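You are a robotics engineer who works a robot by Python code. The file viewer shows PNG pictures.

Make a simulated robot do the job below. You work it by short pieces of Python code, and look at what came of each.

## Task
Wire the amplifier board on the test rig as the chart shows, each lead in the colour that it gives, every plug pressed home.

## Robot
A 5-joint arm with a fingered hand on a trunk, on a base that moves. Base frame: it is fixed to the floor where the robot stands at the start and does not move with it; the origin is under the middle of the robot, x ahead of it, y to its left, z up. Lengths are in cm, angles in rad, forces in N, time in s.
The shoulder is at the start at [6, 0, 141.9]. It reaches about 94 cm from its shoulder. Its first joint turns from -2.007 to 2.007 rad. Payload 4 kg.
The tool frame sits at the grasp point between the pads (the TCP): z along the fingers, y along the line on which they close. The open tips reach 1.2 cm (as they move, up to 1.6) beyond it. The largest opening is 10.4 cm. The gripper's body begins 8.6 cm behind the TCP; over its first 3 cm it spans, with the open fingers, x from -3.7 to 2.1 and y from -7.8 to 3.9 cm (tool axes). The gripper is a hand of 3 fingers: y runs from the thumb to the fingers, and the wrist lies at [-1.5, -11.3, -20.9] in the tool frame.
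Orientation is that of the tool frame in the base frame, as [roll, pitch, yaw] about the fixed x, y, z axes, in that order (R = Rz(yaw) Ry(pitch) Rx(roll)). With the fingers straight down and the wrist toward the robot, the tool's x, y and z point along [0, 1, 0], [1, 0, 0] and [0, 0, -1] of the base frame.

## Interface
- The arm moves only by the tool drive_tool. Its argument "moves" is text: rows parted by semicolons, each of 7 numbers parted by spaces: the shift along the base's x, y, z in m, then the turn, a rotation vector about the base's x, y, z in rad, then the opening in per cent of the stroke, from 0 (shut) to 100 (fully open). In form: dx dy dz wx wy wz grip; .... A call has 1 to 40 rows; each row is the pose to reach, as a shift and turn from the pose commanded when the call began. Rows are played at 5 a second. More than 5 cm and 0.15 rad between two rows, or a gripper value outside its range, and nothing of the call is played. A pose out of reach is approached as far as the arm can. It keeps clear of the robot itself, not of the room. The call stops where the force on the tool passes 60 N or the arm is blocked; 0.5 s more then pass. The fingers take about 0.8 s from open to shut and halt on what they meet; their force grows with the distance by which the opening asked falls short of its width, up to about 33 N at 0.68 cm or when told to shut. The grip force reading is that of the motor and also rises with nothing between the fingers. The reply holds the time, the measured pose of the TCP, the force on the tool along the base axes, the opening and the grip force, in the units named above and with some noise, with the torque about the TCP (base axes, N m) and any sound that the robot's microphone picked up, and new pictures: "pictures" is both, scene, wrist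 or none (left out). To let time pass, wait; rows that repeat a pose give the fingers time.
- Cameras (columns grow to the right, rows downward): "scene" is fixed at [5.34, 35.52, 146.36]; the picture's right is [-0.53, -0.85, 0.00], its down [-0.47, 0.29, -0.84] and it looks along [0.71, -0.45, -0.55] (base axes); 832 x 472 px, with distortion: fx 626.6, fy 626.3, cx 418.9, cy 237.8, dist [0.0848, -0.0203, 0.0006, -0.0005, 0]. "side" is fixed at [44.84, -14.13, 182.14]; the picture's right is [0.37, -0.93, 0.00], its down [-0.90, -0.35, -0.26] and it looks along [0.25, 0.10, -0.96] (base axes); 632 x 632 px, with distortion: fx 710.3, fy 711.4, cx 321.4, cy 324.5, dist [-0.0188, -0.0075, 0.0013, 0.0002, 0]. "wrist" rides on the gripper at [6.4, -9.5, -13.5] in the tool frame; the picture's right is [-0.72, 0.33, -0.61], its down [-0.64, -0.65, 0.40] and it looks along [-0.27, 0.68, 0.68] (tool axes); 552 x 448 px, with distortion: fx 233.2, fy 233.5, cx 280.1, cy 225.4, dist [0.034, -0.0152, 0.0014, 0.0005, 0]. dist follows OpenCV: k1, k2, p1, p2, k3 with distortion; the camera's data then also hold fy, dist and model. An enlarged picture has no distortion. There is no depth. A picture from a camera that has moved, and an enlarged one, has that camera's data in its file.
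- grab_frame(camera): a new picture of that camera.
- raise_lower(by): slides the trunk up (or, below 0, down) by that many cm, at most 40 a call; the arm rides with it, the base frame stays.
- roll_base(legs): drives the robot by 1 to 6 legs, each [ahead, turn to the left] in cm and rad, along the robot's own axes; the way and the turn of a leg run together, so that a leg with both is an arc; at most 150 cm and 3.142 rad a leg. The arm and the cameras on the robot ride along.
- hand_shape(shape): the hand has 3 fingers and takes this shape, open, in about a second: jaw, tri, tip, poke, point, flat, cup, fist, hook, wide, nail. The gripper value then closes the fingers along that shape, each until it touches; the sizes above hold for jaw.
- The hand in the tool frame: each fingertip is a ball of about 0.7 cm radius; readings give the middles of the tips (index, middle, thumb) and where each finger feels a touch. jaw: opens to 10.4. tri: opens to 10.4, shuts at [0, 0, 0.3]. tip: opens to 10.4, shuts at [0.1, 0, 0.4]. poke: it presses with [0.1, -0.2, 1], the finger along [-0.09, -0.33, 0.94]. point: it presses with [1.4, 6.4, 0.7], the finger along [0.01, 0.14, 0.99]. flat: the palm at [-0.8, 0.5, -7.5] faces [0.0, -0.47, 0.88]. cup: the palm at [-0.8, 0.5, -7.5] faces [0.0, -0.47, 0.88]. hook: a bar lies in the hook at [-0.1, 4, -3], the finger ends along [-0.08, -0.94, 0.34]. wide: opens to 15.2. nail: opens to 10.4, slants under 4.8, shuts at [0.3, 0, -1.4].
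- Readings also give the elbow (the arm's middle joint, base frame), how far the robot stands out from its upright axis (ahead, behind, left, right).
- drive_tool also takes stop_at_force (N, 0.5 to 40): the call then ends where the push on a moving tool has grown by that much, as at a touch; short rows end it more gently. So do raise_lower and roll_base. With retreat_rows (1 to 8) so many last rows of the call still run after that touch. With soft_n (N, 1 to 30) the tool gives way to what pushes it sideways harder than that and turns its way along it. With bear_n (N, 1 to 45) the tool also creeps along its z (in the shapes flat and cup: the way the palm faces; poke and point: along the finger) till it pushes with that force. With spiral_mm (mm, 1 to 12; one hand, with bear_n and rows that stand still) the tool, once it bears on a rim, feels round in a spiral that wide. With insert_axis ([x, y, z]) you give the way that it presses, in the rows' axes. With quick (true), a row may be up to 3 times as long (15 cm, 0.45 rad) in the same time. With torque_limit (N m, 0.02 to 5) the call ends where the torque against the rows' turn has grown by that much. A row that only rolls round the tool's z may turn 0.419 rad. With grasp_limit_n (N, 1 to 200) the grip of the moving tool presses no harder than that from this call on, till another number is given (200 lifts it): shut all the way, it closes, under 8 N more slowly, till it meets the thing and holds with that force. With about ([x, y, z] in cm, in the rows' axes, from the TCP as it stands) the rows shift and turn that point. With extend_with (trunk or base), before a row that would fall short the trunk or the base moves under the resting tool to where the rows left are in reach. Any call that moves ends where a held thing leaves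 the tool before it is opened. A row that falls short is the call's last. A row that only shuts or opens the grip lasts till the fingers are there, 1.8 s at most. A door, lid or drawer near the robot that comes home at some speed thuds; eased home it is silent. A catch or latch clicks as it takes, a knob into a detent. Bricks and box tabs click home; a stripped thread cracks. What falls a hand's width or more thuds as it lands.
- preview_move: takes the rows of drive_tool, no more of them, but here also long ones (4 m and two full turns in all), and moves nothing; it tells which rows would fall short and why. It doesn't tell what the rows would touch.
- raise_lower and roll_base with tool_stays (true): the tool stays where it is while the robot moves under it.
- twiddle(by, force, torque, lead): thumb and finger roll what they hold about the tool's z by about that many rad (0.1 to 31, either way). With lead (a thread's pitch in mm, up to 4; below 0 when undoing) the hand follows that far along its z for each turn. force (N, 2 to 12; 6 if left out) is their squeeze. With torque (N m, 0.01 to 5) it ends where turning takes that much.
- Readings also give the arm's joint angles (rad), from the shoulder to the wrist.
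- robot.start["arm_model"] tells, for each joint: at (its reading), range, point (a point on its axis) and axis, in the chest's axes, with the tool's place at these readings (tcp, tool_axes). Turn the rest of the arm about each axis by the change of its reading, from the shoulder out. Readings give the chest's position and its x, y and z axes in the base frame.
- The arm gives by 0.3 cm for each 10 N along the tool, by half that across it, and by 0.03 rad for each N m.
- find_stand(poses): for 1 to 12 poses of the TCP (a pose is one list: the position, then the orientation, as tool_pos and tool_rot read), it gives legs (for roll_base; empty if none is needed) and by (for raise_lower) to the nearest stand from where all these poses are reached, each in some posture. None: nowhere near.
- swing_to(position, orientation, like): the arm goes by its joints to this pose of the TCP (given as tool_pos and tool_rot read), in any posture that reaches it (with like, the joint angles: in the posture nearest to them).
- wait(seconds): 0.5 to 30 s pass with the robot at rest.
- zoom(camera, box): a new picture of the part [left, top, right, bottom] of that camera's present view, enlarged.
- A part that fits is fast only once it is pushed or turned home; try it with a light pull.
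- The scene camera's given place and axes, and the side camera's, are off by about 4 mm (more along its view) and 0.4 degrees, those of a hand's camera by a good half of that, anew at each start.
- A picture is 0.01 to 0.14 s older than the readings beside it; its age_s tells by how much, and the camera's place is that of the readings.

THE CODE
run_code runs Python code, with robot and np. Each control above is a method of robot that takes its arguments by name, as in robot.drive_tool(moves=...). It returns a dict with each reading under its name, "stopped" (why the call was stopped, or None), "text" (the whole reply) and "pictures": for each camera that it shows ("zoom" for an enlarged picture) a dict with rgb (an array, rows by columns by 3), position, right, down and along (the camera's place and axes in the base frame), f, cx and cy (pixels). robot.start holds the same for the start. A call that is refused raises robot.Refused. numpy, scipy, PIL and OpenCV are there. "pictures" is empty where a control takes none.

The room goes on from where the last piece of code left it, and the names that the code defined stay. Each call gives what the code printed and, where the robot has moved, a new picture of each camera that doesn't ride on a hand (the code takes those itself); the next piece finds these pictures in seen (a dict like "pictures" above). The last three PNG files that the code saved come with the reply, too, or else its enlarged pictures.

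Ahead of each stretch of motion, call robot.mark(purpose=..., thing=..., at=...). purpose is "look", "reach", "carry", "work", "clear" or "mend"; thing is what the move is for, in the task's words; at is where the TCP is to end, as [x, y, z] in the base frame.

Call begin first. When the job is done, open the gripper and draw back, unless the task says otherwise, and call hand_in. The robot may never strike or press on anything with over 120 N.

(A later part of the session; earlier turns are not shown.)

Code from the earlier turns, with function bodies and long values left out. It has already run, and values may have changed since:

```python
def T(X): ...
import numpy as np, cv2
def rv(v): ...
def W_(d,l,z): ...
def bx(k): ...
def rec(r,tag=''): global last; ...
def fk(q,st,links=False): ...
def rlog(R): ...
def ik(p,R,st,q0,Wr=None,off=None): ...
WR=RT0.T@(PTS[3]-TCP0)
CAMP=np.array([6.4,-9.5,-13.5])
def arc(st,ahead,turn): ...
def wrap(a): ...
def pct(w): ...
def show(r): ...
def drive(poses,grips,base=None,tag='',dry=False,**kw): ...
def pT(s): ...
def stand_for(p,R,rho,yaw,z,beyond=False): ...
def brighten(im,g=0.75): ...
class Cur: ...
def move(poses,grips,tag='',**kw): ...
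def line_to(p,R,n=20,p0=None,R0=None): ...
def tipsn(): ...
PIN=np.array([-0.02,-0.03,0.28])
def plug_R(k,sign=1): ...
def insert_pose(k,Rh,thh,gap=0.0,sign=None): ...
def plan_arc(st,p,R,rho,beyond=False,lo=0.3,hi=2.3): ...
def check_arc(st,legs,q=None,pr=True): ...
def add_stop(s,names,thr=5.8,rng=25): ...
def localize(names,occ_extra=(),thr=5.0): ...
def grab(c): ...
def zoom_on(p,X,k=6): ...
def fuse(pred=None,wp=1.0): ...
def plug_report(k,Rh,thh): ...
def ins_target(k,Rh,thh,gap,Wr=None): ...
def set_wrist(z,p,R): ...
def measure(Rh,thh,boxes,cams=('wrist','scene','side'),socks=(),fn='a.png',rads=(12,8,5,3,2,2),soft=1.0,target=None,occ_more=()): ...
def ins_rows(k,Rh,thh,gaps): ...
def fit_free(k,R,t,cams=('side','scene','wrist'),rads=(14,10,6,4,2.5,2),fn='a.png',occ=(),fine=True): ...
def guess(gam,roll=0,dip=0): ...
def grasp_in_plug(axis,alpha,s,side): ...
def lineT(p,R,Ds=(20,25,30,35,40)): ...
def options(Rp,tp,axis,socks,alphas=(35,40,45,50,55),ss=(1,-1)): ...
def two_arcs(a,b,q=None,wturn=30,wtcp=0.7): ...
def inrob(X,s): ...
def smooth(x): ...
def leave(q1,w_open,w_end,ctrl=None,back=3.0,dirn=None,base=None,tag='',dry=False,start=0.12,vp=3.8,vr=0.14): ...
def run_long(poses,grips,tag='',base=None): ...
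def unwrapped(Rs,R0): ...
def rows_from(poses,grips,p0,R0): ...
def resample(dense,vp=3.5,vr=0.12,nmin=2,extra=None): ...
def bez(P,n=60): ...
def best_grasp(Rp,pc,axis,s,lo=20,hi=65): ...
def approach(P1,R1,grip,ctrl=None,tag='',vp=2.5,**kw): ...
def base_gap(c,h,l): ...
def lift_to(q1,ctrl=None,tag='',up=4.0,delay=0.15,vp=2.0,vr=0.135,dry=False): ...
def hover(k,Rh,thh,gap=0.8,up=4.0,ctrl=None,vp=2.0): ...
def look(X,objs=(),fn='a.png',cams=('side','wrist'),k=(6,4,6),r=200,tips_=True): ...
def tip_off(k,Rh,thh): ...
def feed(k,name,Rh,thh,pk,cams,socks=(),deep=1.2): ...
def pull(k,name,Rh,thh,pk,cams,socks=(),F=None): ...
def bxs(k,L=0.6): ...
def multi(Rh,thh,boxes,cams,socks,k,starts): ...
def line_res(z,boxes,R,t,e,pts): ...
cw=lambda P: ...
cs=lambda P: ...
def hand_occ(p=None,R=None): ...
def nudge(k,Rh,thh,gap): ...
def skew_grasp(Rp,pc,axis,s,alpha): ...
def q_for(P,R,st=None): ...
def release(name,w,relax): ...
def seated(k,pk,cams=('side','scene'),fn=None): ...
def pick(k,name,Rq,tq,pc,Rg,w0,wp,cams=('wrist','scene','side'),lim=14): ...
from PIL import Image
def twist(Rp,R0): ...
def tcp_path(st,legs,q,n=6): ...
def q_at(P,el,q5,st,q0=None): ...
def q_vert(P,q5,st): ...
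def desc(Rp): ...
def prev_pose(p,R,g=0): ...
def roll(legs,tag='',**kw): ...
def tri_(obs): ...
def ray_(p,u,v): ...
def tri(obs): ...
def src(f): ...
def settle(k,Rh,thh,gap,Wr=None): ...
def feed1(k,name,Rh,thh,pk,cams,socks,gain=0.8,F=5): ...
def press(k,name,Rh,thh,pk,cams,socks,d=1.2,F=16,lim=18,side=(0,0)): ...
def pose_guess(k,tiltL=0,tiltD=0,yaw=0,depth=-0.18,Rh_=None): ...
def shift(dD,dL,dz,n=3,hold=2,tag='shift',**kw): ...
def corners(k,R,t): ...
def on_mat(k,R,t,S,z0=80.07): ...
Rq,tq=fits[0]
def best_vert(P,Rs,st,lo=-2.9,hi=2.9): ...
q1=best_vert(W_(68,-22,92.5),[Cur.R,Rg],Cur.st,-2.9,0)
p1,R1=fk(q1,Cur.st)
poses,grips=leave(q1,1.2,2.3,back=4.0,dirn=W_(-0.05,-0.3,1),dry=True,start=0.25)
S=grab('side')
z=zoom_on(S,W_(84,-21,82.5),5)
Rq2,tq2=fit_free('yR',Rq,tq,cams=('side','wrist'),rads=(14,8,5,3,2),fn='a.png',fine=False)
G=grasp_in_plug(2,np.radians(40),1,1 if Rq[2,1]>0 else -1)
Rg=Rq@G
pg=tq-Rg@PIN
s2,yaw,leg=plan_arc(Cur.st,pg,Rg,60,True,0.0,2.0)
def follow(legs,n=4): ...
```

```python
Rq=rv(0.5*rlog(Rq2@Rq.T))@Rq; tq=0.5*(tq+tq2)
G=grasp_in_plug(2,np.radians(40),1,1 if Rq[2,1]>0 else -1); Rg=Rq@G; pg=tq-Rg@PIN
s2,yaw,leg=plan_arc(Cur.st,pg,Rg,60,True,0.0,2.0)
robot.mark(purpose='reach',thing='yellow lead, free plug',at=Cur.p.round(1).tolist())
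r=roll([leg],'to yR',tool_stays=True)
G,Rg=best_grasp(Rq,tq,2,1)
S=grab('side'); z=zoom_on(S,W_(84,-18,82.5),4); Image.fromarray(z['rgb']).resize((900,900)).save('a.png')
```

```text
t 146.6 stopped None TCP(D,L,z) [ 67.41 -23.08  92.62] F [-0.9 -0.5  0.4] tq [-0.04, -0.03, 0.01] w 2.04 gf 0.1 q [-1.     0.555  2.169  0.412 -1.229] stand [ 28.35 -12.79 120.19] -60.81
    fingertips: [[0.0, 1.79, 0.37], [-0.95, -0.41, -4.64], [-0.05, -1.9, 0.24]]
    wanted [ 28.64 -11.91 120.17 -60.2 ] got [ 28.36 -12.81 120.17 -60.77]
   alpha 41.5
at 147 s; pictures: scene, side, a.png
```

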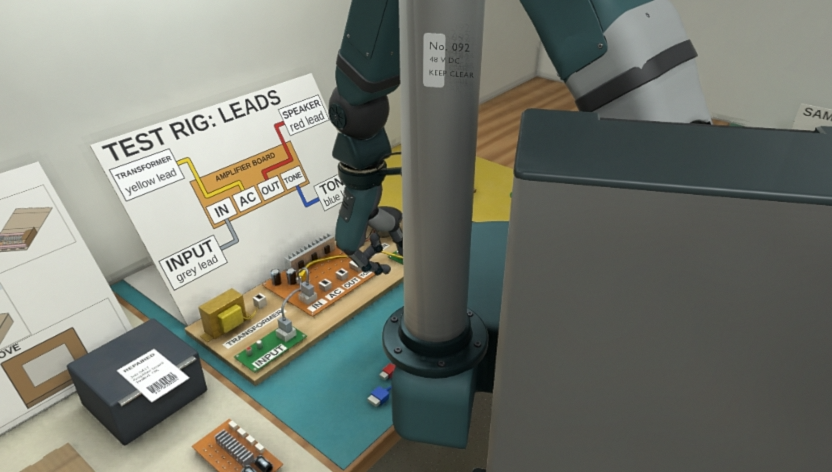

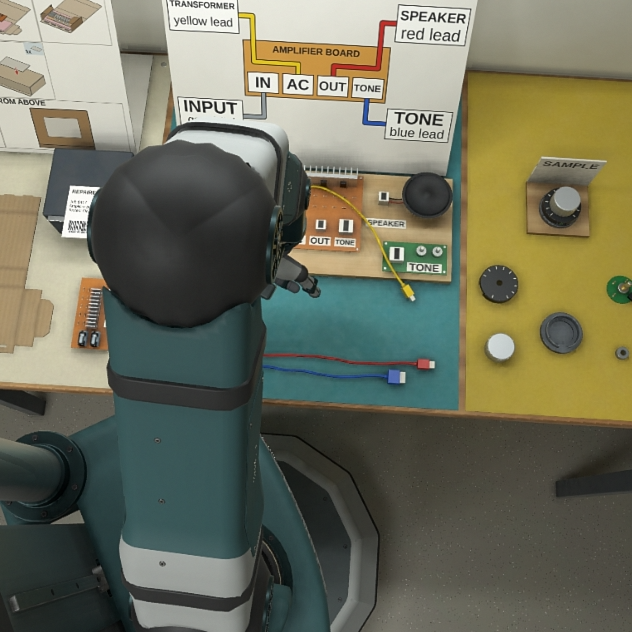

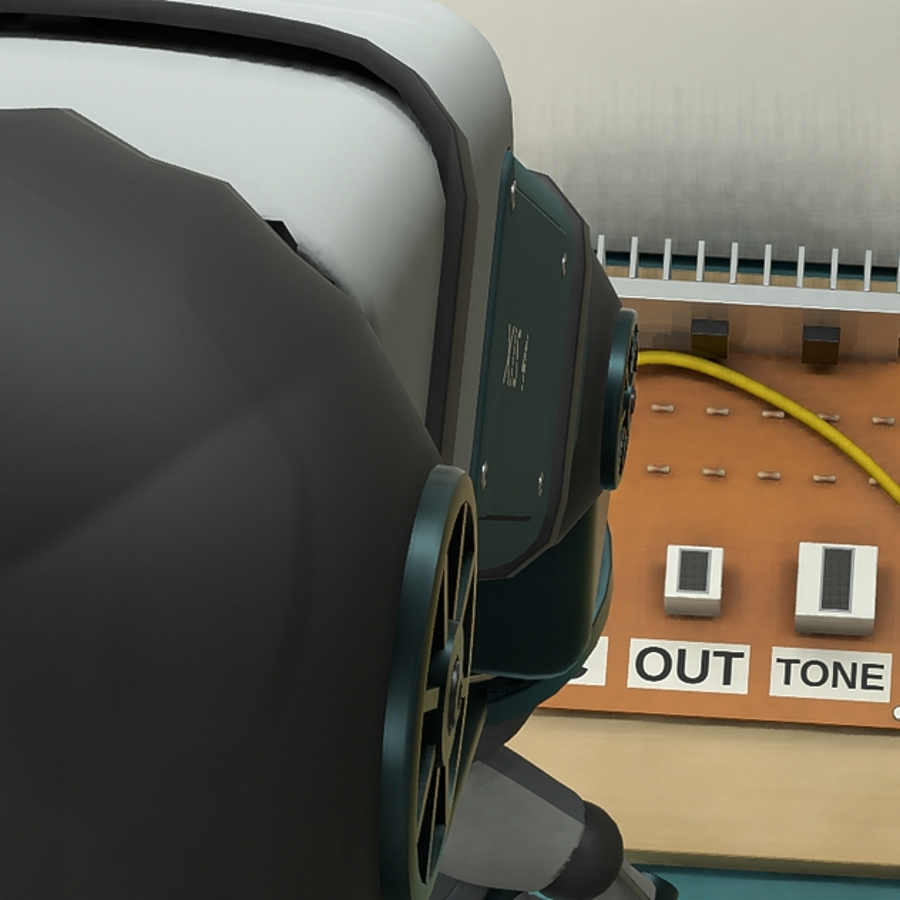

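```python
src(approach)
P1=tq+[0,0,2.2]
robot.mark(purpose='reach',thing='yellow lead, free plug',at=(P1-Rg@PIN).round(1).tolist())
approach(P1,Rg,pct(2.1),ctrl=[W_(70,-36,92),P1+[0,0,4]],tag='pre yR')
look(tq,[(bx('yR'),Rq,tq)],'a.png',cams=('side','wrist'))
Image.fromarray(brighten(grab('wrist')['rgb'])).resize((1104,896)).save('b.png')
```

```text
approach 
 on_manifold + NULL P1, R1 Cur st PIN None ('q0',) call_KW5 UNPACK_SEQUENCE4 UNPACK_SEQUENCE2 =>pp, Rp_ =>q1, e =>er abs + NULL q1 4 [] Cur q 4 [] - call1 np pi bool(>) POP_JUMP_IF_FALSE27 print + NULL 'roll far' q1 Cur q call3 POP_TOP Cur p Cur R PIN @ + =>P_ cart_path + NULL bez + NULL P_ BLIST1 list + NULL ctrl TO_BOOL POP_JUMP_IF_TRUE2 POP_TOP BLIST0 call1 + P1 BLIST1 + call1 Cur q copy + NULL|self call0 q1 Cur st smooth + NULL np linspace + NULL|self 0 1 60 call3 0.9 / call1 call5 UNPACK_SEQUENCE2 =>dense, qs Cur p Cur R BTUPLE2 dense 0 => resample + NULL dense, vp 0.135 call3 UNPACK_SEQUENCE2 =>poses =>us move + NULL poses, grip tag BTUPLE3 BMAP0 kw DICT_MERGE1 call_FUNCTION_EX1 RETURN_VALUE
t 150.1 stopped None TCP(D,L,z) [ 71.85 -38.03  83.31] F [ 0.  -0.5 -0.5] tq [0.01, 0.03, -0.02] w 1.94 gf 0.0 q [-0.677  1.309  1.101  1.501 -2.442] stand [ 28.46 -12.64 120.13] -60.91
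    fingertips: [[0.05, 1.73, 0.44], [-0.95, -0.41, -4.64], [-0.05, -1.9, 0.24]]
    joints allow a turn about the tool's z of: [0.0, 0.0]
    off aim [ 0.01  0.03 -0.01] [ 0.    0.08 -0.09]
at 150 s; pictures: scene, side, a.png, b.png
```

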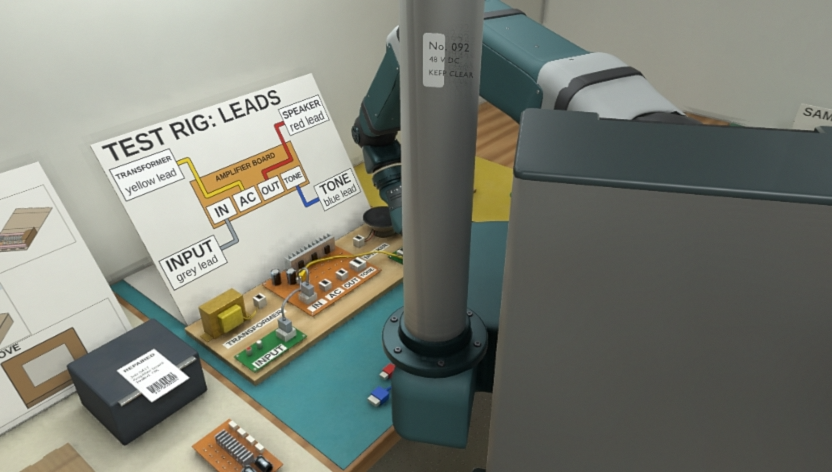

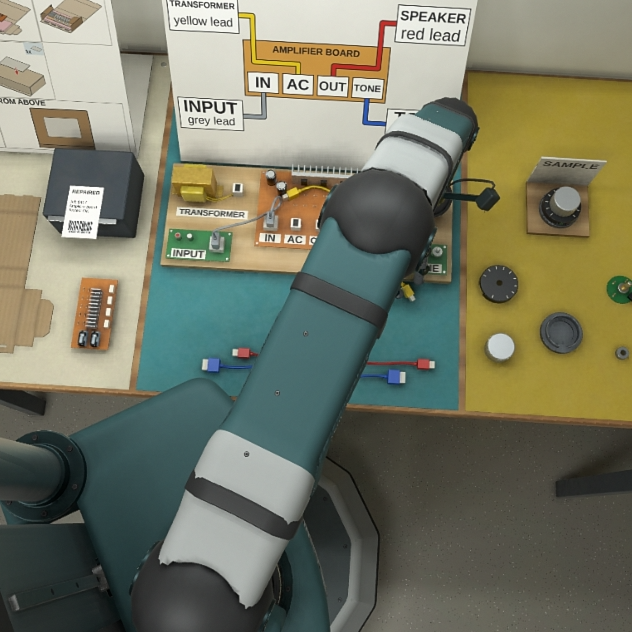

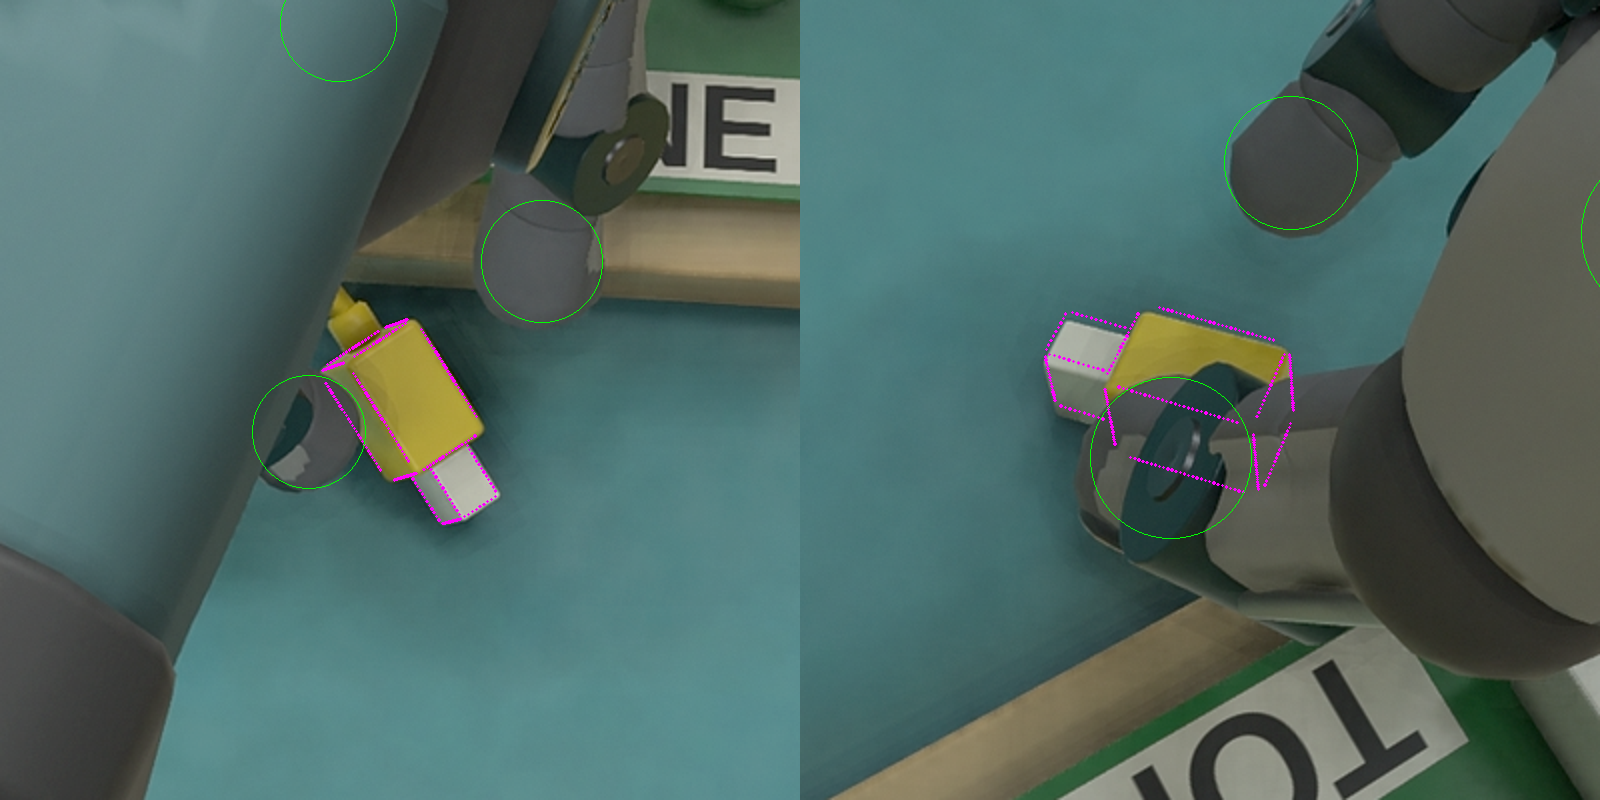

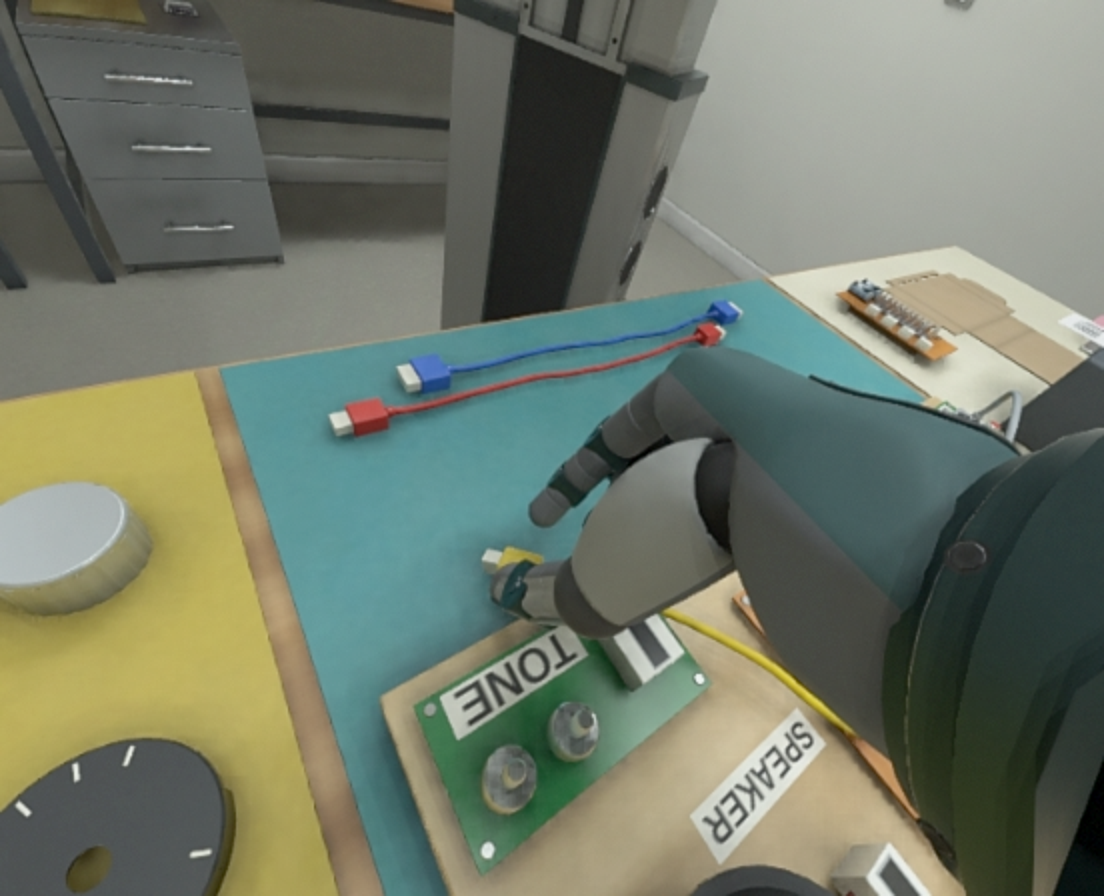

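```python
def go_down(k,name,pc,Rg,w0,F=3):
    poses,us=resample(line_to(pc-Rg@PIN,Rg),0.8,0.1); poses=poses+[poses[-1]]
    robot.mark(purpose='reach',thing=name,at=poses[-1][0].round(1).tolist())
    r=move(poses,pct(w0),'down '+k,stop_at_force=F); return r
def tips_in(Rq,tq):
    ft=np.array(last['fingertips'],float)[[0,2]]; return [(Rq.T@(Cur.p+Cur.R@f-tq)).round(2) for f in ft]
r=go_down('yR','yellow lead, free plug',tq+0.15*Rg[:,1]+[0,0,0.02],Rg,1.9)
print(tips_in(Rq,tq))
look(tq,[(bx('yR'),Rq,tq)],'a.png',cams=('side','wrist'))
```

```text
t 152.0 stopped stopped in row 5: the force on the tool changed by as much as was asked; the commanded pose now lies on the row's line, as far along as the tool got TCP(D,L,z) [ 71.61 -38.03  81.2 ] F [-0.4  1.   1. ] tq [0.01, -0.01, -0.03] w 1.85 gf 0.0 q [-0.677  1.356  1.073  1.482 -2.442] stand [ 28.43 -12.76 120.11] -60.87
    fingertips: [[0.05, 1.73, 0.44], [-0.95, -0.41, -4.64], [0.15, -1.76, 0.27]]
    touch: [-, -, [-0.57, -2.38, -0.2]]
    joints allow a turn about the tool's z of: [0.0, 0.0]
    stopped in row 5: the force on the tool changed by as much as was asked; the commanded pose now lies on the row's line, as far along as the tool got
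    off aim [-0.06 -0.03  0.09] [-0.11  0.08 -0.12]
[array([0.19, 0.04, 1.92]), array([ 0.16,  0.24, -1.57])]
at 152 s; pictures: scene, side, a.png
```

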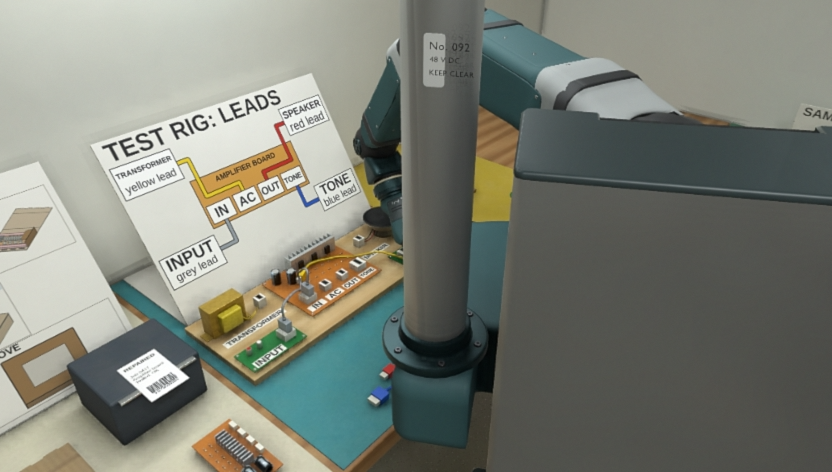

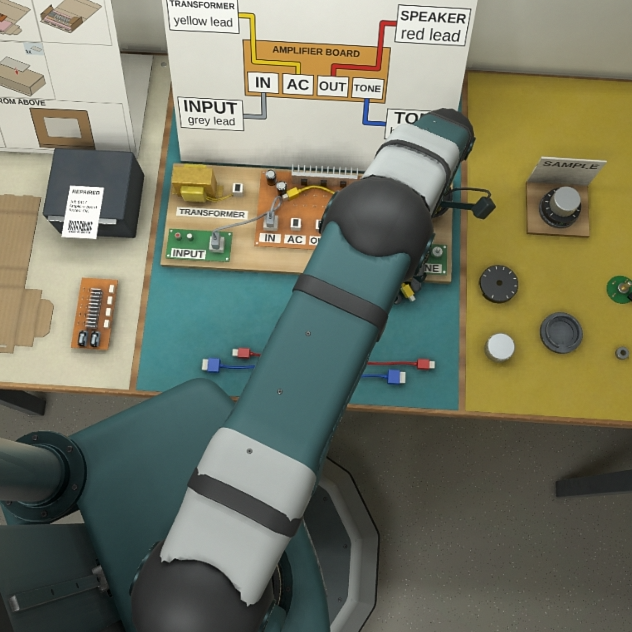

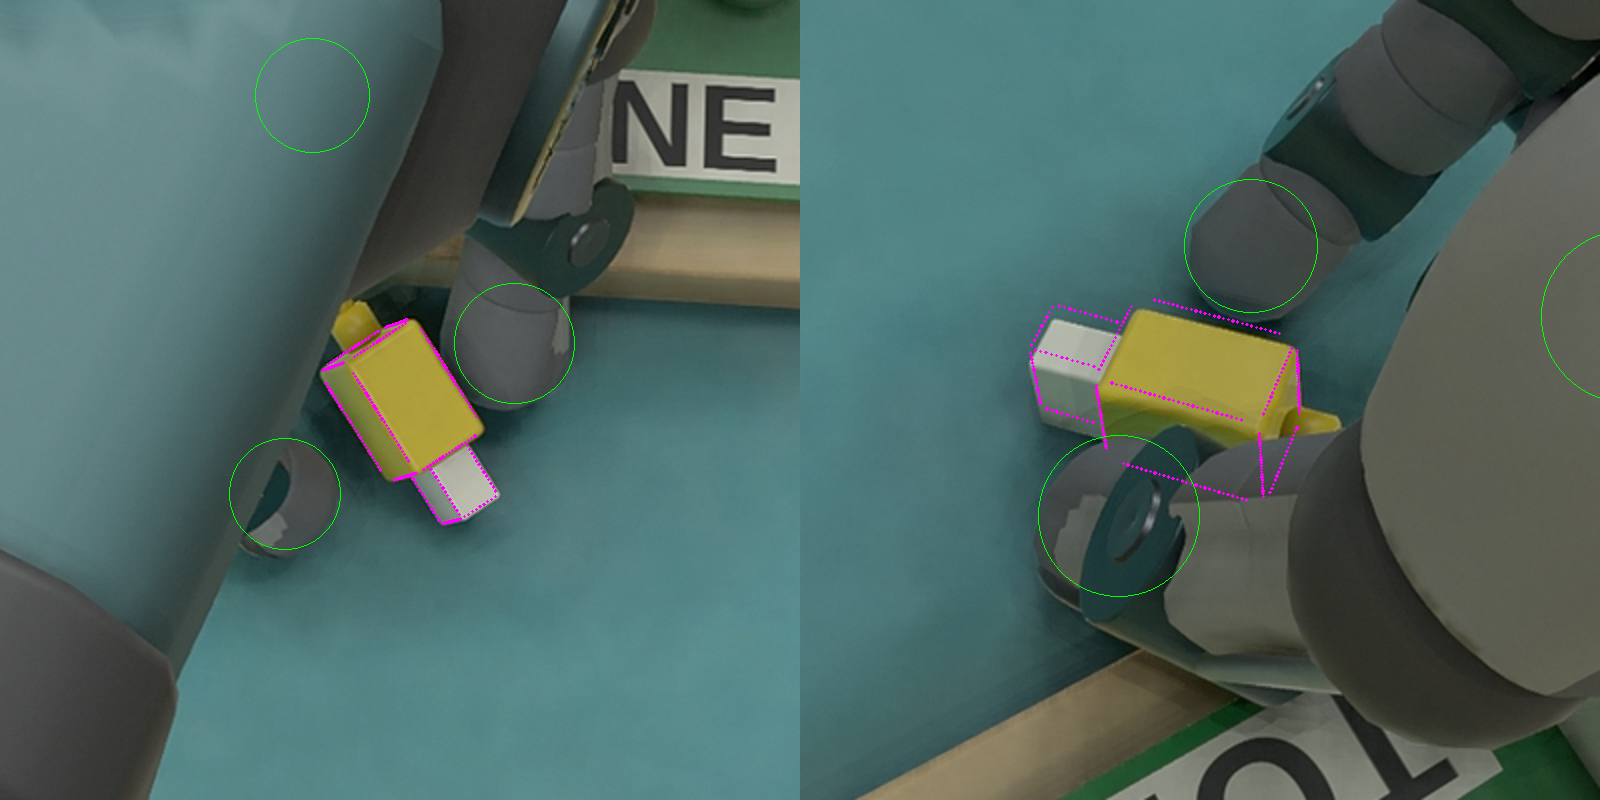

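```python
def close_on(k,Rq,tq,wp,d,cams,lim=14):
    b=(Cur.p.copy(),Cur.R.copy())
    r=drive([(b[0]+d*u,b[1]) for u in (0.3,0.8,1,1,1)],[pct(wp+0.45),pct(wp+0.1),pct(wp-0.3),0,0],b,'close '+k,grasp_limit_n=lim); fuse()
    return measure(Cur.R.T@Rq,Cur.R.T@(tq-Cur.p),bx(k),cams=cams,soft=2)
Rh,thh=close_on('yR',Rq,tq,1.08,Rq@np.array([-0.15,-0.05,-0.17]),('wrist','side'))
print([(Rh.T@(np.array(f,float)-thh)).round(2) for f in last['fingertips'][::2]],Rh.round(2))
```

```text
t 153.5 stopped None TCP(D,L,z) [ 71.82 -38.06  81.29] F [ 0.2  1.3 -0.4] tq [0.04, 0.0, 0.01] w 1.25 gf 14.0 q [-0.679  1.365  1.054  1.492 -2.442] stand [ 28.4  -12.69 120.25] -60.98
    mean force: [-0.11, 0.36, 0.35]
    fingertips: [[0.06, 0.99, 0.3], [-0.79, -0.28, -5.76], [-0.02, -1.08, 0.25]]
    touch: [[0.15, 0.65, 0.26], -, [-0.01, -0.51, 0.23]]
    joints allow a turn about the tool's z of: [0.0, 0.0]
   fit n [('wrist', 93), ('side', 153)] [] px 0.27 tool moved [-0.1   0.01 -0.01] in hand [-0.11 -0.03  0.3 ] turned [ 2.4 -0.1 -0.8] pinch in plug [0.08 0.11 0.03]
[array([0.08, 0.14, 1.03]), array([ 0.07,  0.08, -1.05])] [[ 0.75  0.67  0.02]
 [-0.04  0.02  1.  ]
 [ 0.66 -0.75  0.04]]
at 154 s; pictures: scene, side, a.png
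```

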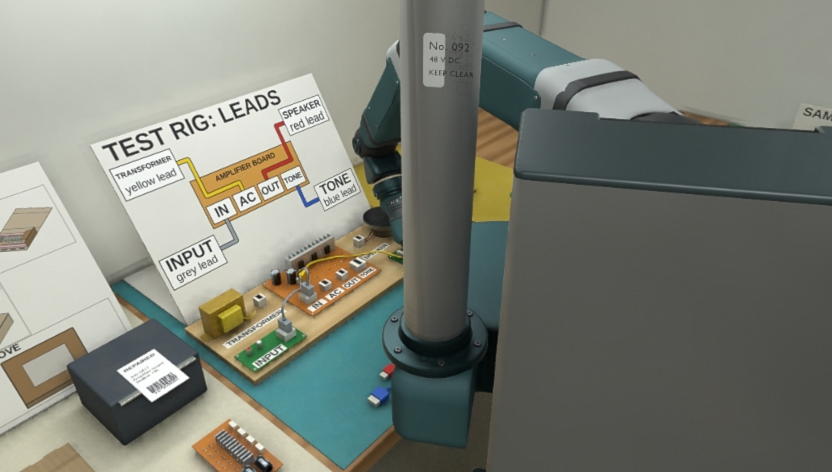

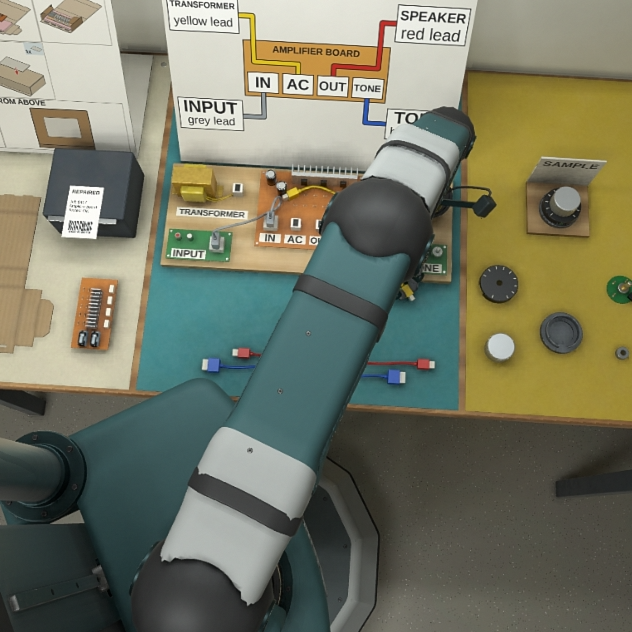

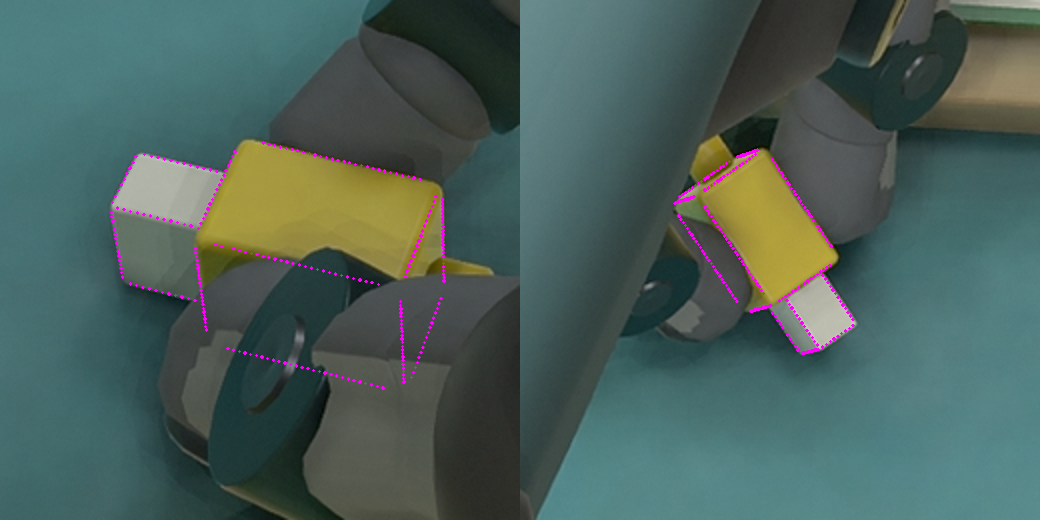

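```python
pI,RI=insert_pose('AC',Rh,thh,0.0); print(lineT(pI,RI))
q1=best_vert(W_(63,-36,106.3),[Cur.R,RI],Cur.st,-2.95,0.5); p1,R1=fk(q1,Cur.st); print(q1,desc(R1@Rh),T(p1+R1@WR))
lift_to(q1,dry=True,up=9,delay=0.1,vp=3.0)
def follow2(p,R,qq,st,legs,n=3):
    st=st.copy(); out=[]
    for a,t in legs:
        for u in np.arange(1,n+1)/n:
            s=arc(st,a*u,t*u); qq,e,er=ik(p,R,s,qq); out.append(np.r_[qq,e])
        st=arc(st,a,t)
    return np.array(out)
for rho,yaw in ((33,96),(34,100)):
    s3=stand_for(pI,RI,rho,np.radians(yaw),Cur.st[2]); c,legs=two_arcs(Cur.st,s3,None); print(pT(s3),np.round(legs,2),q_for(pI,RI,s3)); check_arc(Cur.st,legs)
    print(follow2(p1,R1,q1,Cur.st,legs).round(2))
```

```text
az   47.3  wrist [ 66. -33.  99.] cam [ 66. -31.  88.] | (20,-83;68) (25,-78;61) (30,-72;53) (35,-67;46) (40,-61;38)
[-0.649  0.125  2.268  0.749 -2.35 ] bearing -129 dip 30 twist 69 [ 63.064 -31.989 130.044]
   13 rows; camera lowest 96.5 wrist farthest D 87.0
[[72.0, -38.0, 82.0], [71.0, -38.0, 86.0], [69.0, -37.0, 95.0], [65.0, -36.0, 103.0], [63.0, -36.0, 107.0]]
[ 39.76 -52.88 120.26 -48.67] [[25.89 -0.54]
 [16.66  0.76]] [-1.679  1.014  2.174 -1.087 -1.044]
   end [ 39.76 -52.88 120.26 -48.67] clearance leg, mast-table, mast-table2 [ 2.9  5.  20.3] 
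[[-1.05 -0.    2.42  0.72 -2.13  0.  ]
 [-1.53 -0.04  2.46  0.72 -1.83  0.  ]
 [-1.95  0.07  2.34  0.73 -1.18  0.07]
 [-1.91  0.05  2.36  0.73 -1.37  0.  ]
 [-1.84  0.06  2.35  0.73 -1.19  0.  ]
 [-1.77  0.05  2.36  0.73 -1.01  0.  ]]
[ 39.41 -53.35 120.26 -52.67] [[24.66 -0.54]
 [18.16  0.69]] [-1.748  1.017  2.145 -1.06  -1.044]
   end [ 39.41 -53.35 120.26 -52.67] clearance leg, mast-table, mast-table2 [ 2.8  5.2 20.7] 
[[-1.04  0.01  2.41  0.72 -2.14  0.  ]
 [-1.5  -0.03  2.46  0.72 -1.86  0.  ]
 [-1.95  0.03  2.39  0.73 -1.59  0.  ]
 [-1.91  0.05  2.36  0.73 -1.4   0.  ]
 [-1.88  0.07  2.34  0.73 -1.21  0.  ]
 [-1.84  0.08  2.33  0.74 -1.02  0.  ]]
at 154 s; pictures: none, as the robot has not moved
```

```python
def s_curves(a,b,t1s):
    tot=wrap(b[3]-a[3]); out=[]
    for t1 in t1s:
        t2=tot-t1; d1=arc(a,1.0,t1)[:2]-a[:2]; m=a.copy(); m[3]+=t1; d2=arc(m,1.0,t2)[:2]-m[:2]
        M=np.stack([d1,d2],1)
        if abs(np.linalg.det(M))<0.02: continue
        l=np.linalg.solve(M,b[:2]-a[:2]); out.append([(l[0],t1),(l[1],t2)])
    return out
stU=Cur.st.copy(); stU[2]+=12
q1=best_vert(W_(64,-38,106.3),[Cur.R,RI],stU,-2.95,0.5); p1,R1=fk(q1,stU); print(q1,desc(R1@Rh),T(p1+R1@WR))
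for rho,yaw in ((30,92),(30,96),(28,92)):
    s3=stand_for(pI,RI,rho,np.radians(yaw),stU[2]); print(rho,yaw,pT(s3),q_for(pI,RI,s3))
    for legs in s_curves(stU,s3,(-0.4,-0.5,-0.6,-0.7,-0.8)):
        F=follow2(p1,R1,q1,stU,legs,5); print('   ',np.round(legs,2).tolist(),'q0 min',F[:,0].min().round(2),'q1 min',F[:,1].min().round(2),'q2 max',F[:,2].max().round(2),'e',F[:,5].max().round(2),np.round(check_arc(stU,legs,None,False)[1],1))
```

```text
[-0.607  0.465  2.259  0.418 -2.45 ] bearing -126 dip 30 twist 64 [ 63.831 -33.993 130.044]
30 92 [ 41.49 -50.97 132.26 -44.67] [-1.609  1.386  1.978 -1.263 -1.044]
    [[33.54, -0.4], [7.36, 0.68]] q0 min -1.95 q1 min 0.32 q2 max 2.57 e 0.11 [ 4.   1.8 21.3]
    [[19.29, -0.5], [22.04, 0.78]] q0 min -1.67 q1 min 0.33 q2 max 2.53 e 0.0 [ 4.   4.8 21.3]
    [[4.89, -0.6], [36.89, 0.88]] q0 min -1.64 q1 min 0.33 q2 max 2.53 e 0.0 [ 4.   4.8 21.3]
    [[-9.67, -0.7], [51.89, 0.98]] q0 min -1.64 q1 min 0.33 q2 max 2.53 e 0.0 [ 4.   4.8 21.3]
    [[-24.38, -0.8], [67.06, 1.08]] q0 min -1.64 q1 min 0.33 q2 max 2.53 e 0.0 [ 4.   4.8 21.3]
30 96 [ 41.8  -50.68 132.26 -48.67] [-1.679  1.386  1.978 -1.263 -1.044]
    [[27.46, -0.4], [13.28, 0.61]] q0 min -1.84 q1 min 0.33 q2 max 2.55 e 0.0 [ 4.5  3.6 22.5]
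    [[8.55, -0.5], [32.56, 0.71]] q0 min -1.71 q1 min 0.33 q2 max 2.53 e 0.0 [ 4.5  3.6 22.5]
    [[-10.52, -0.6], [52.02, 0.81]] q0 min -1.71 q1 min 0.33 q2 max 2.53 e 0.0 [ 4.5  3.6 22.5]
    [[-29.78, -0.7], [71.65, 0.91]] q0 min -1.71 q1 min 0.33 q2 max 2.53 e 0.0 [ 4.5  3.6 22.5]
    [[-49.21, -0.8], [91.47, 1.01]] q0 min -1.71 q1 min 0.33 q2 max 2.53 e 0.01 [ 4.5  3.6 22.5]
28 92 [ 42.85 -49.49 132.26 -44.67] [-1.609  1.395  2.027 -1.32  -1.044]
    [[20.32, -0.4], [19.86, 0.68]] q0 min -1.65 q1 min 0.32 q2 max 2.57 e 0.0 [ 5.1  3.5 22.8]
    [[6.3, -0.5], [34.25, 0.78]] q0 min -1.65 q1 min 0.32 q2 max 2.57 e 0.0 [ 5.1  3.5 22.8]
    [[-7.85, -0.6], [48.77, 0.88]] q0 min -1.65 q1 min 0.32 q2 max 2.57 e 0.0 [ 5.1  3.5 22.8]
    [[-22.12, -0.7], [63.43, 0.98]] q0 min -1.65 q1 min 0.32 q2 max 2.57 e 0.0 [ 5.1  3.5 22.8]
    [[-36.53, -0.8], [78.22, 1.08]] q0 min -1.65 q1 min 0.32 q2 max 2.57 e 0.0 [ 5.1  3.5 22.8]
at 154 s; pictures: none, as the robot has not moved
```

```python
q1=best_vert(W_(65,-35.5,106.5),[Cur.R,RI],stU,-2.95,0.5); p1,R1=fk(q1,stU)
robot.mark(purpose='carry',thing='yellow lead',at=p1.round(1).tolist())
r=rec(robot.raise_lower(by=12),'trunk up'); show(r); fuse()
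S=grab('side'); z=zoom_on(S,W_(80,-27,82.5),3); Image.fromarray(z['rgb']).save('b.png')
q1,_=q_vert(W_(65,-35.5,106.5),q1[4],Cur.st)
print(q1); lift_to(q1,dry=True,up=6,delay=0.05,vp=2.2)
Image.fromarray(brighten(grab('wrist')['rgb'])).resize((1104,896)).save('c.png')
```

```text
t 155.5 stopped None TCP(D,L,z) [ 71.97 -38.1   93.16] F [-0.4  0.5  0.5] tq [-0.02, -0.05, 0.01] w 1.2 gf 14.0 q [-0.679  1.365  1.054  1.492 -2.44 ] stand [ 28.48 -12.87 132.11] -60.79
    fingertips: [[0.06, 0.99, 0.3], [-0.79, -0.28, -5.76], [-0.02, -1.08, 0.25]]
    touch: [[0.15, 0.56, 0.24], -, [-0.01, -0.52, 0.24]]
[-0.681  0.453  2.266  0.423 -2.35 ]
   12 rows; camera lowest 108.4 wrist farthest D 87.2
[[72.0, -38.0, 93.0], [71.0, -38.0, 97.0], [69.0, -37.0, 102.0], [66.0, -36.0, 106.0]]
at 156 s; pictures: scene, side, b.png, c.png
```

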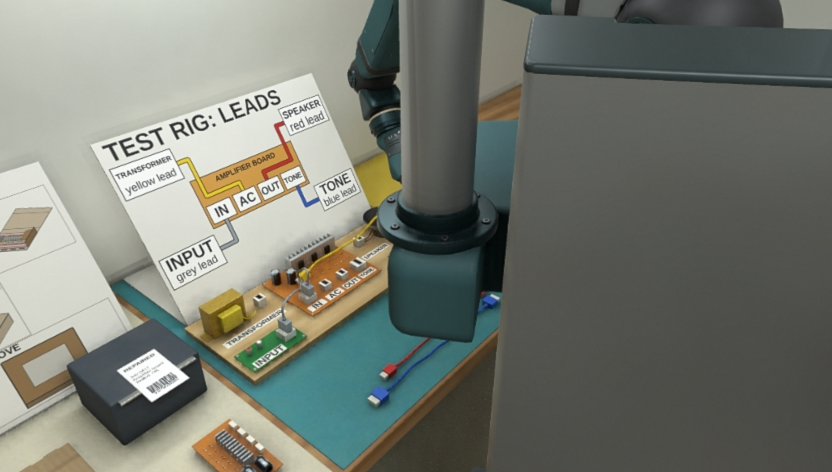

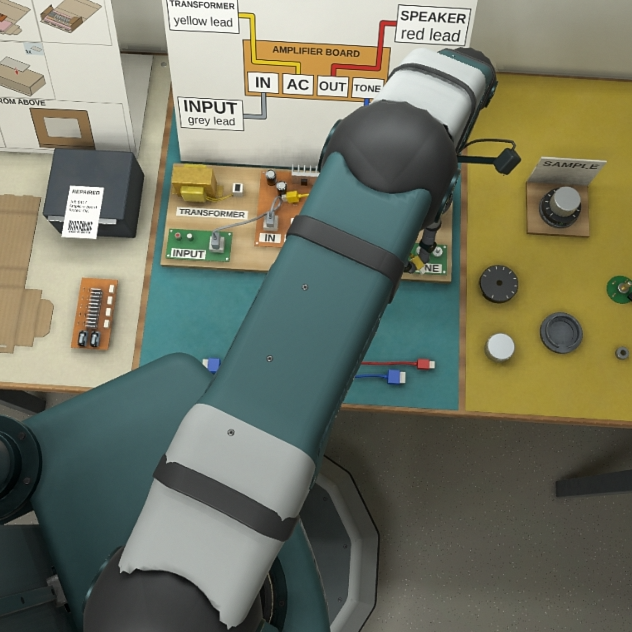

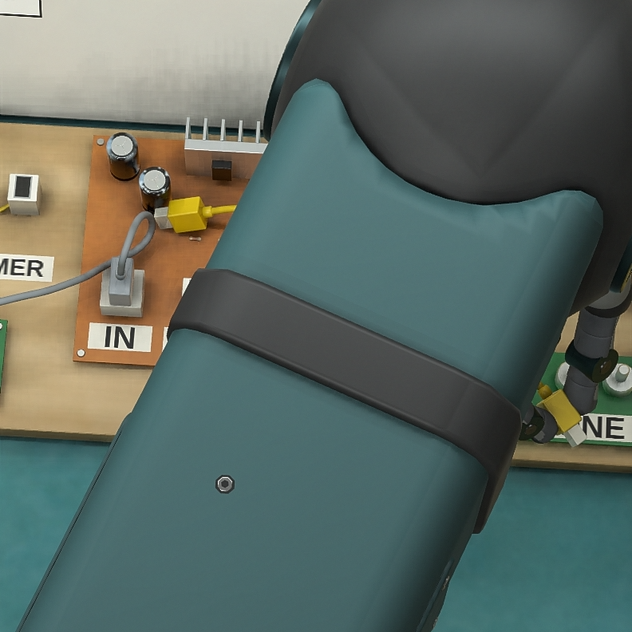

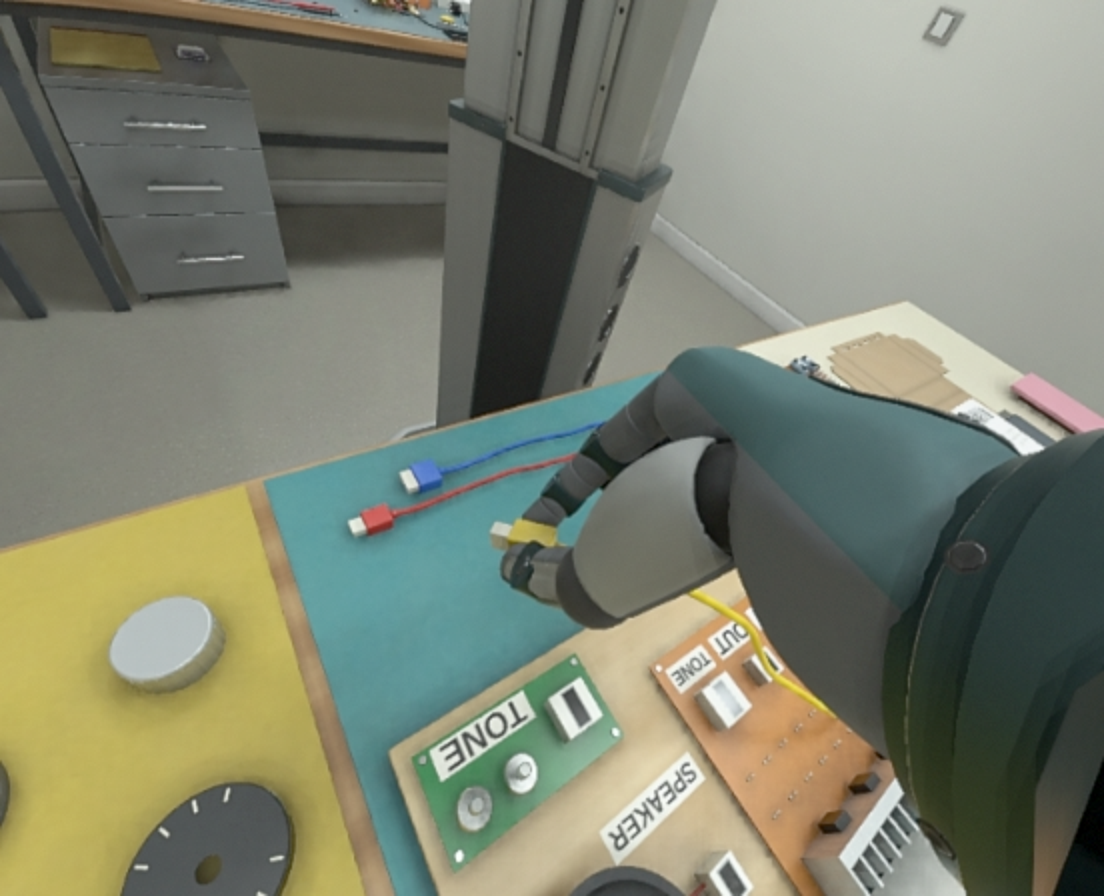

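```python
lift_to(q1,tag='lift yR',up=11,delay=0.05,vp=1.6)
Rh,thh=measure(Rh,thh,bx('yR'),cams=('wrist','side'))
Image.fromarray(brighten(grab('wrist')['rgb'])).resize((1104,896)).save('b.png')
```

```text
15 rows; camera lowest 108.3 wrist farthest D 87.2
t 159.3 stopped None TCP(D,L,z) [ 64.86 -35.23 106.74] F [-0.6 -0.8  0.7] tq [0.02, -0.01, 0.01] w 1.19 gf 13.9 q [-0.681  0.449  2.265  0.429 -2.349] stand [ 28.38 -12.73 132.04] -60.8
    fingertips: [[0.06, 0.99, 0.3], [-0.77, -0.11, -5.96], [0.2, -1.15, 0.21]]
    touch: [[0.1, 0.58, 0.32], -, [0.17, -0.54, 0.26]]
    joints allow a turn about the tool's z of: [0.0, 0.0]
    off aim [-0.05  0.03  0.01] [ 0.03  0.11 -0.05]
   fit n [('wrist', 75), ('side', 67)] [] px 0.26 tool moved [-0.05  0.04 -0.01] in hand [-0.07 -0.04  0.33] turned [1.7 4.3 0.2] pinch in plug [0.12 0.18 0.  ]
at 163 s; pictures: scene, side, a.png, b.png
```

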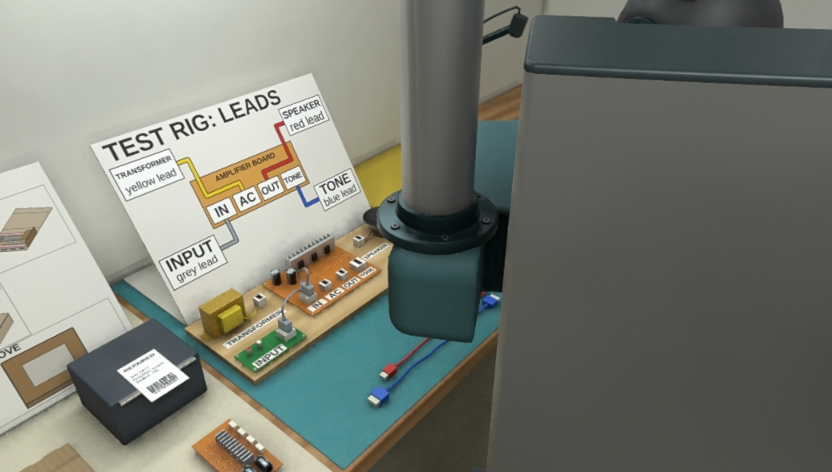

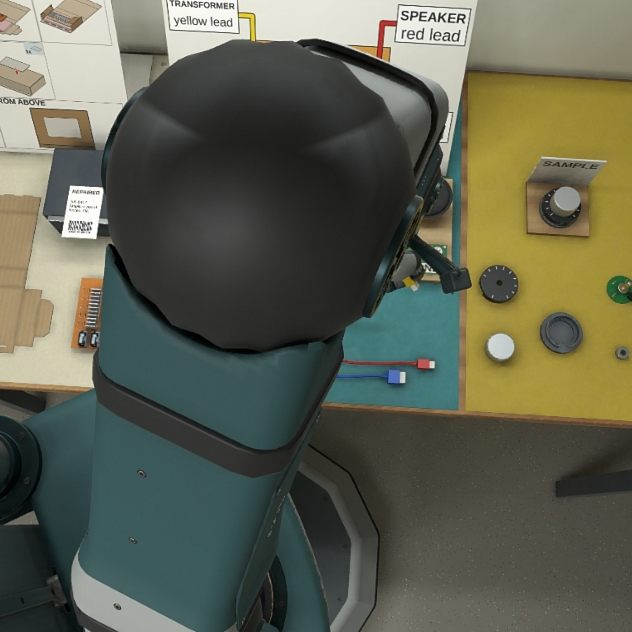

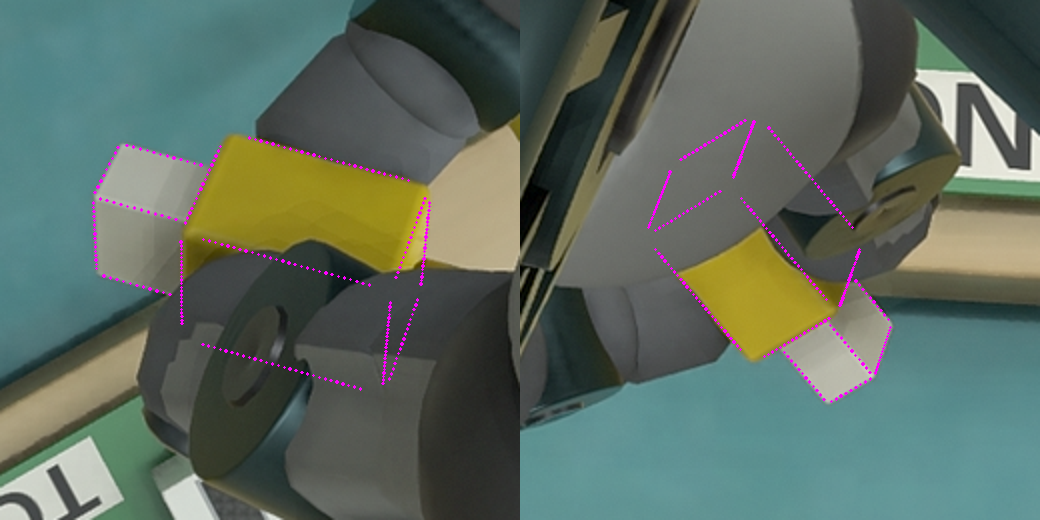

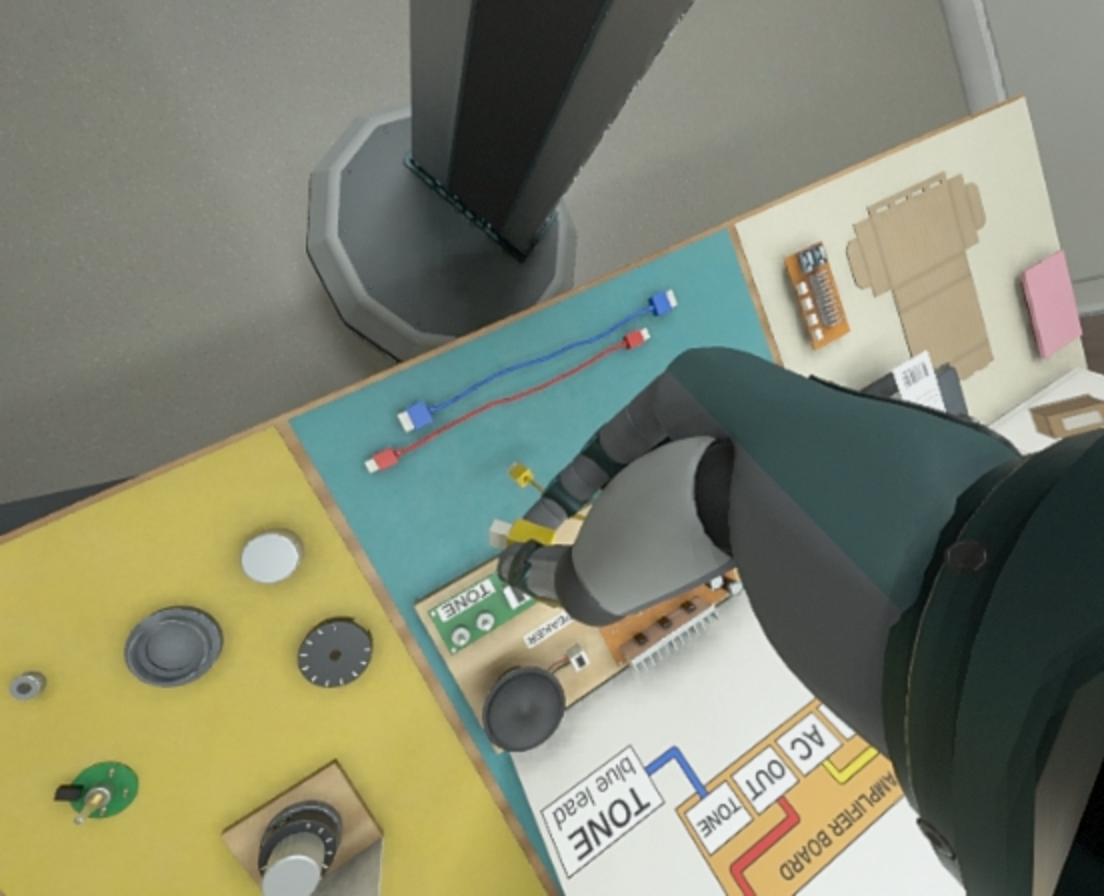

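```python
Rh,thh=measure(Rh,thh,bx('yR'),cams=('wrist','side'))
print(Rh.round(2),np.degrees(np.arctan2(Rh[2,0],Rh[0,0])))
pI,RI=insert_pose('AC',Rh,thh,0.0); print(lineT(pI,RI))
W=grab('wrist'); Image.fromarray(brighten(W['rgb'])).resize((1104,896)).save('b.png')
```

```text
fit n [('wrist', 73), ('side', 64)] [] px 0.28 tool moved [0. 0. 0.] in hand [-0.08 -0.07  0.38] turned [-1.5  2.5  1.1] pinch in plug [0.1  0.22 0.03]
[[ 0.82  0.57  0.  ]
 [-0.03  0.04  1.  ]
 [ 0.57 -0.82  0.05]] 34.81102630579102
az   45.1  wrist [ 65. -33.  98.] cam [ 66. -31.  87.] | (20,-78;63) (25,-73;56) (30,-68;49) (35,-63;42) (40,-58;35)
at 165 s; pictures: a.png, b.png
```

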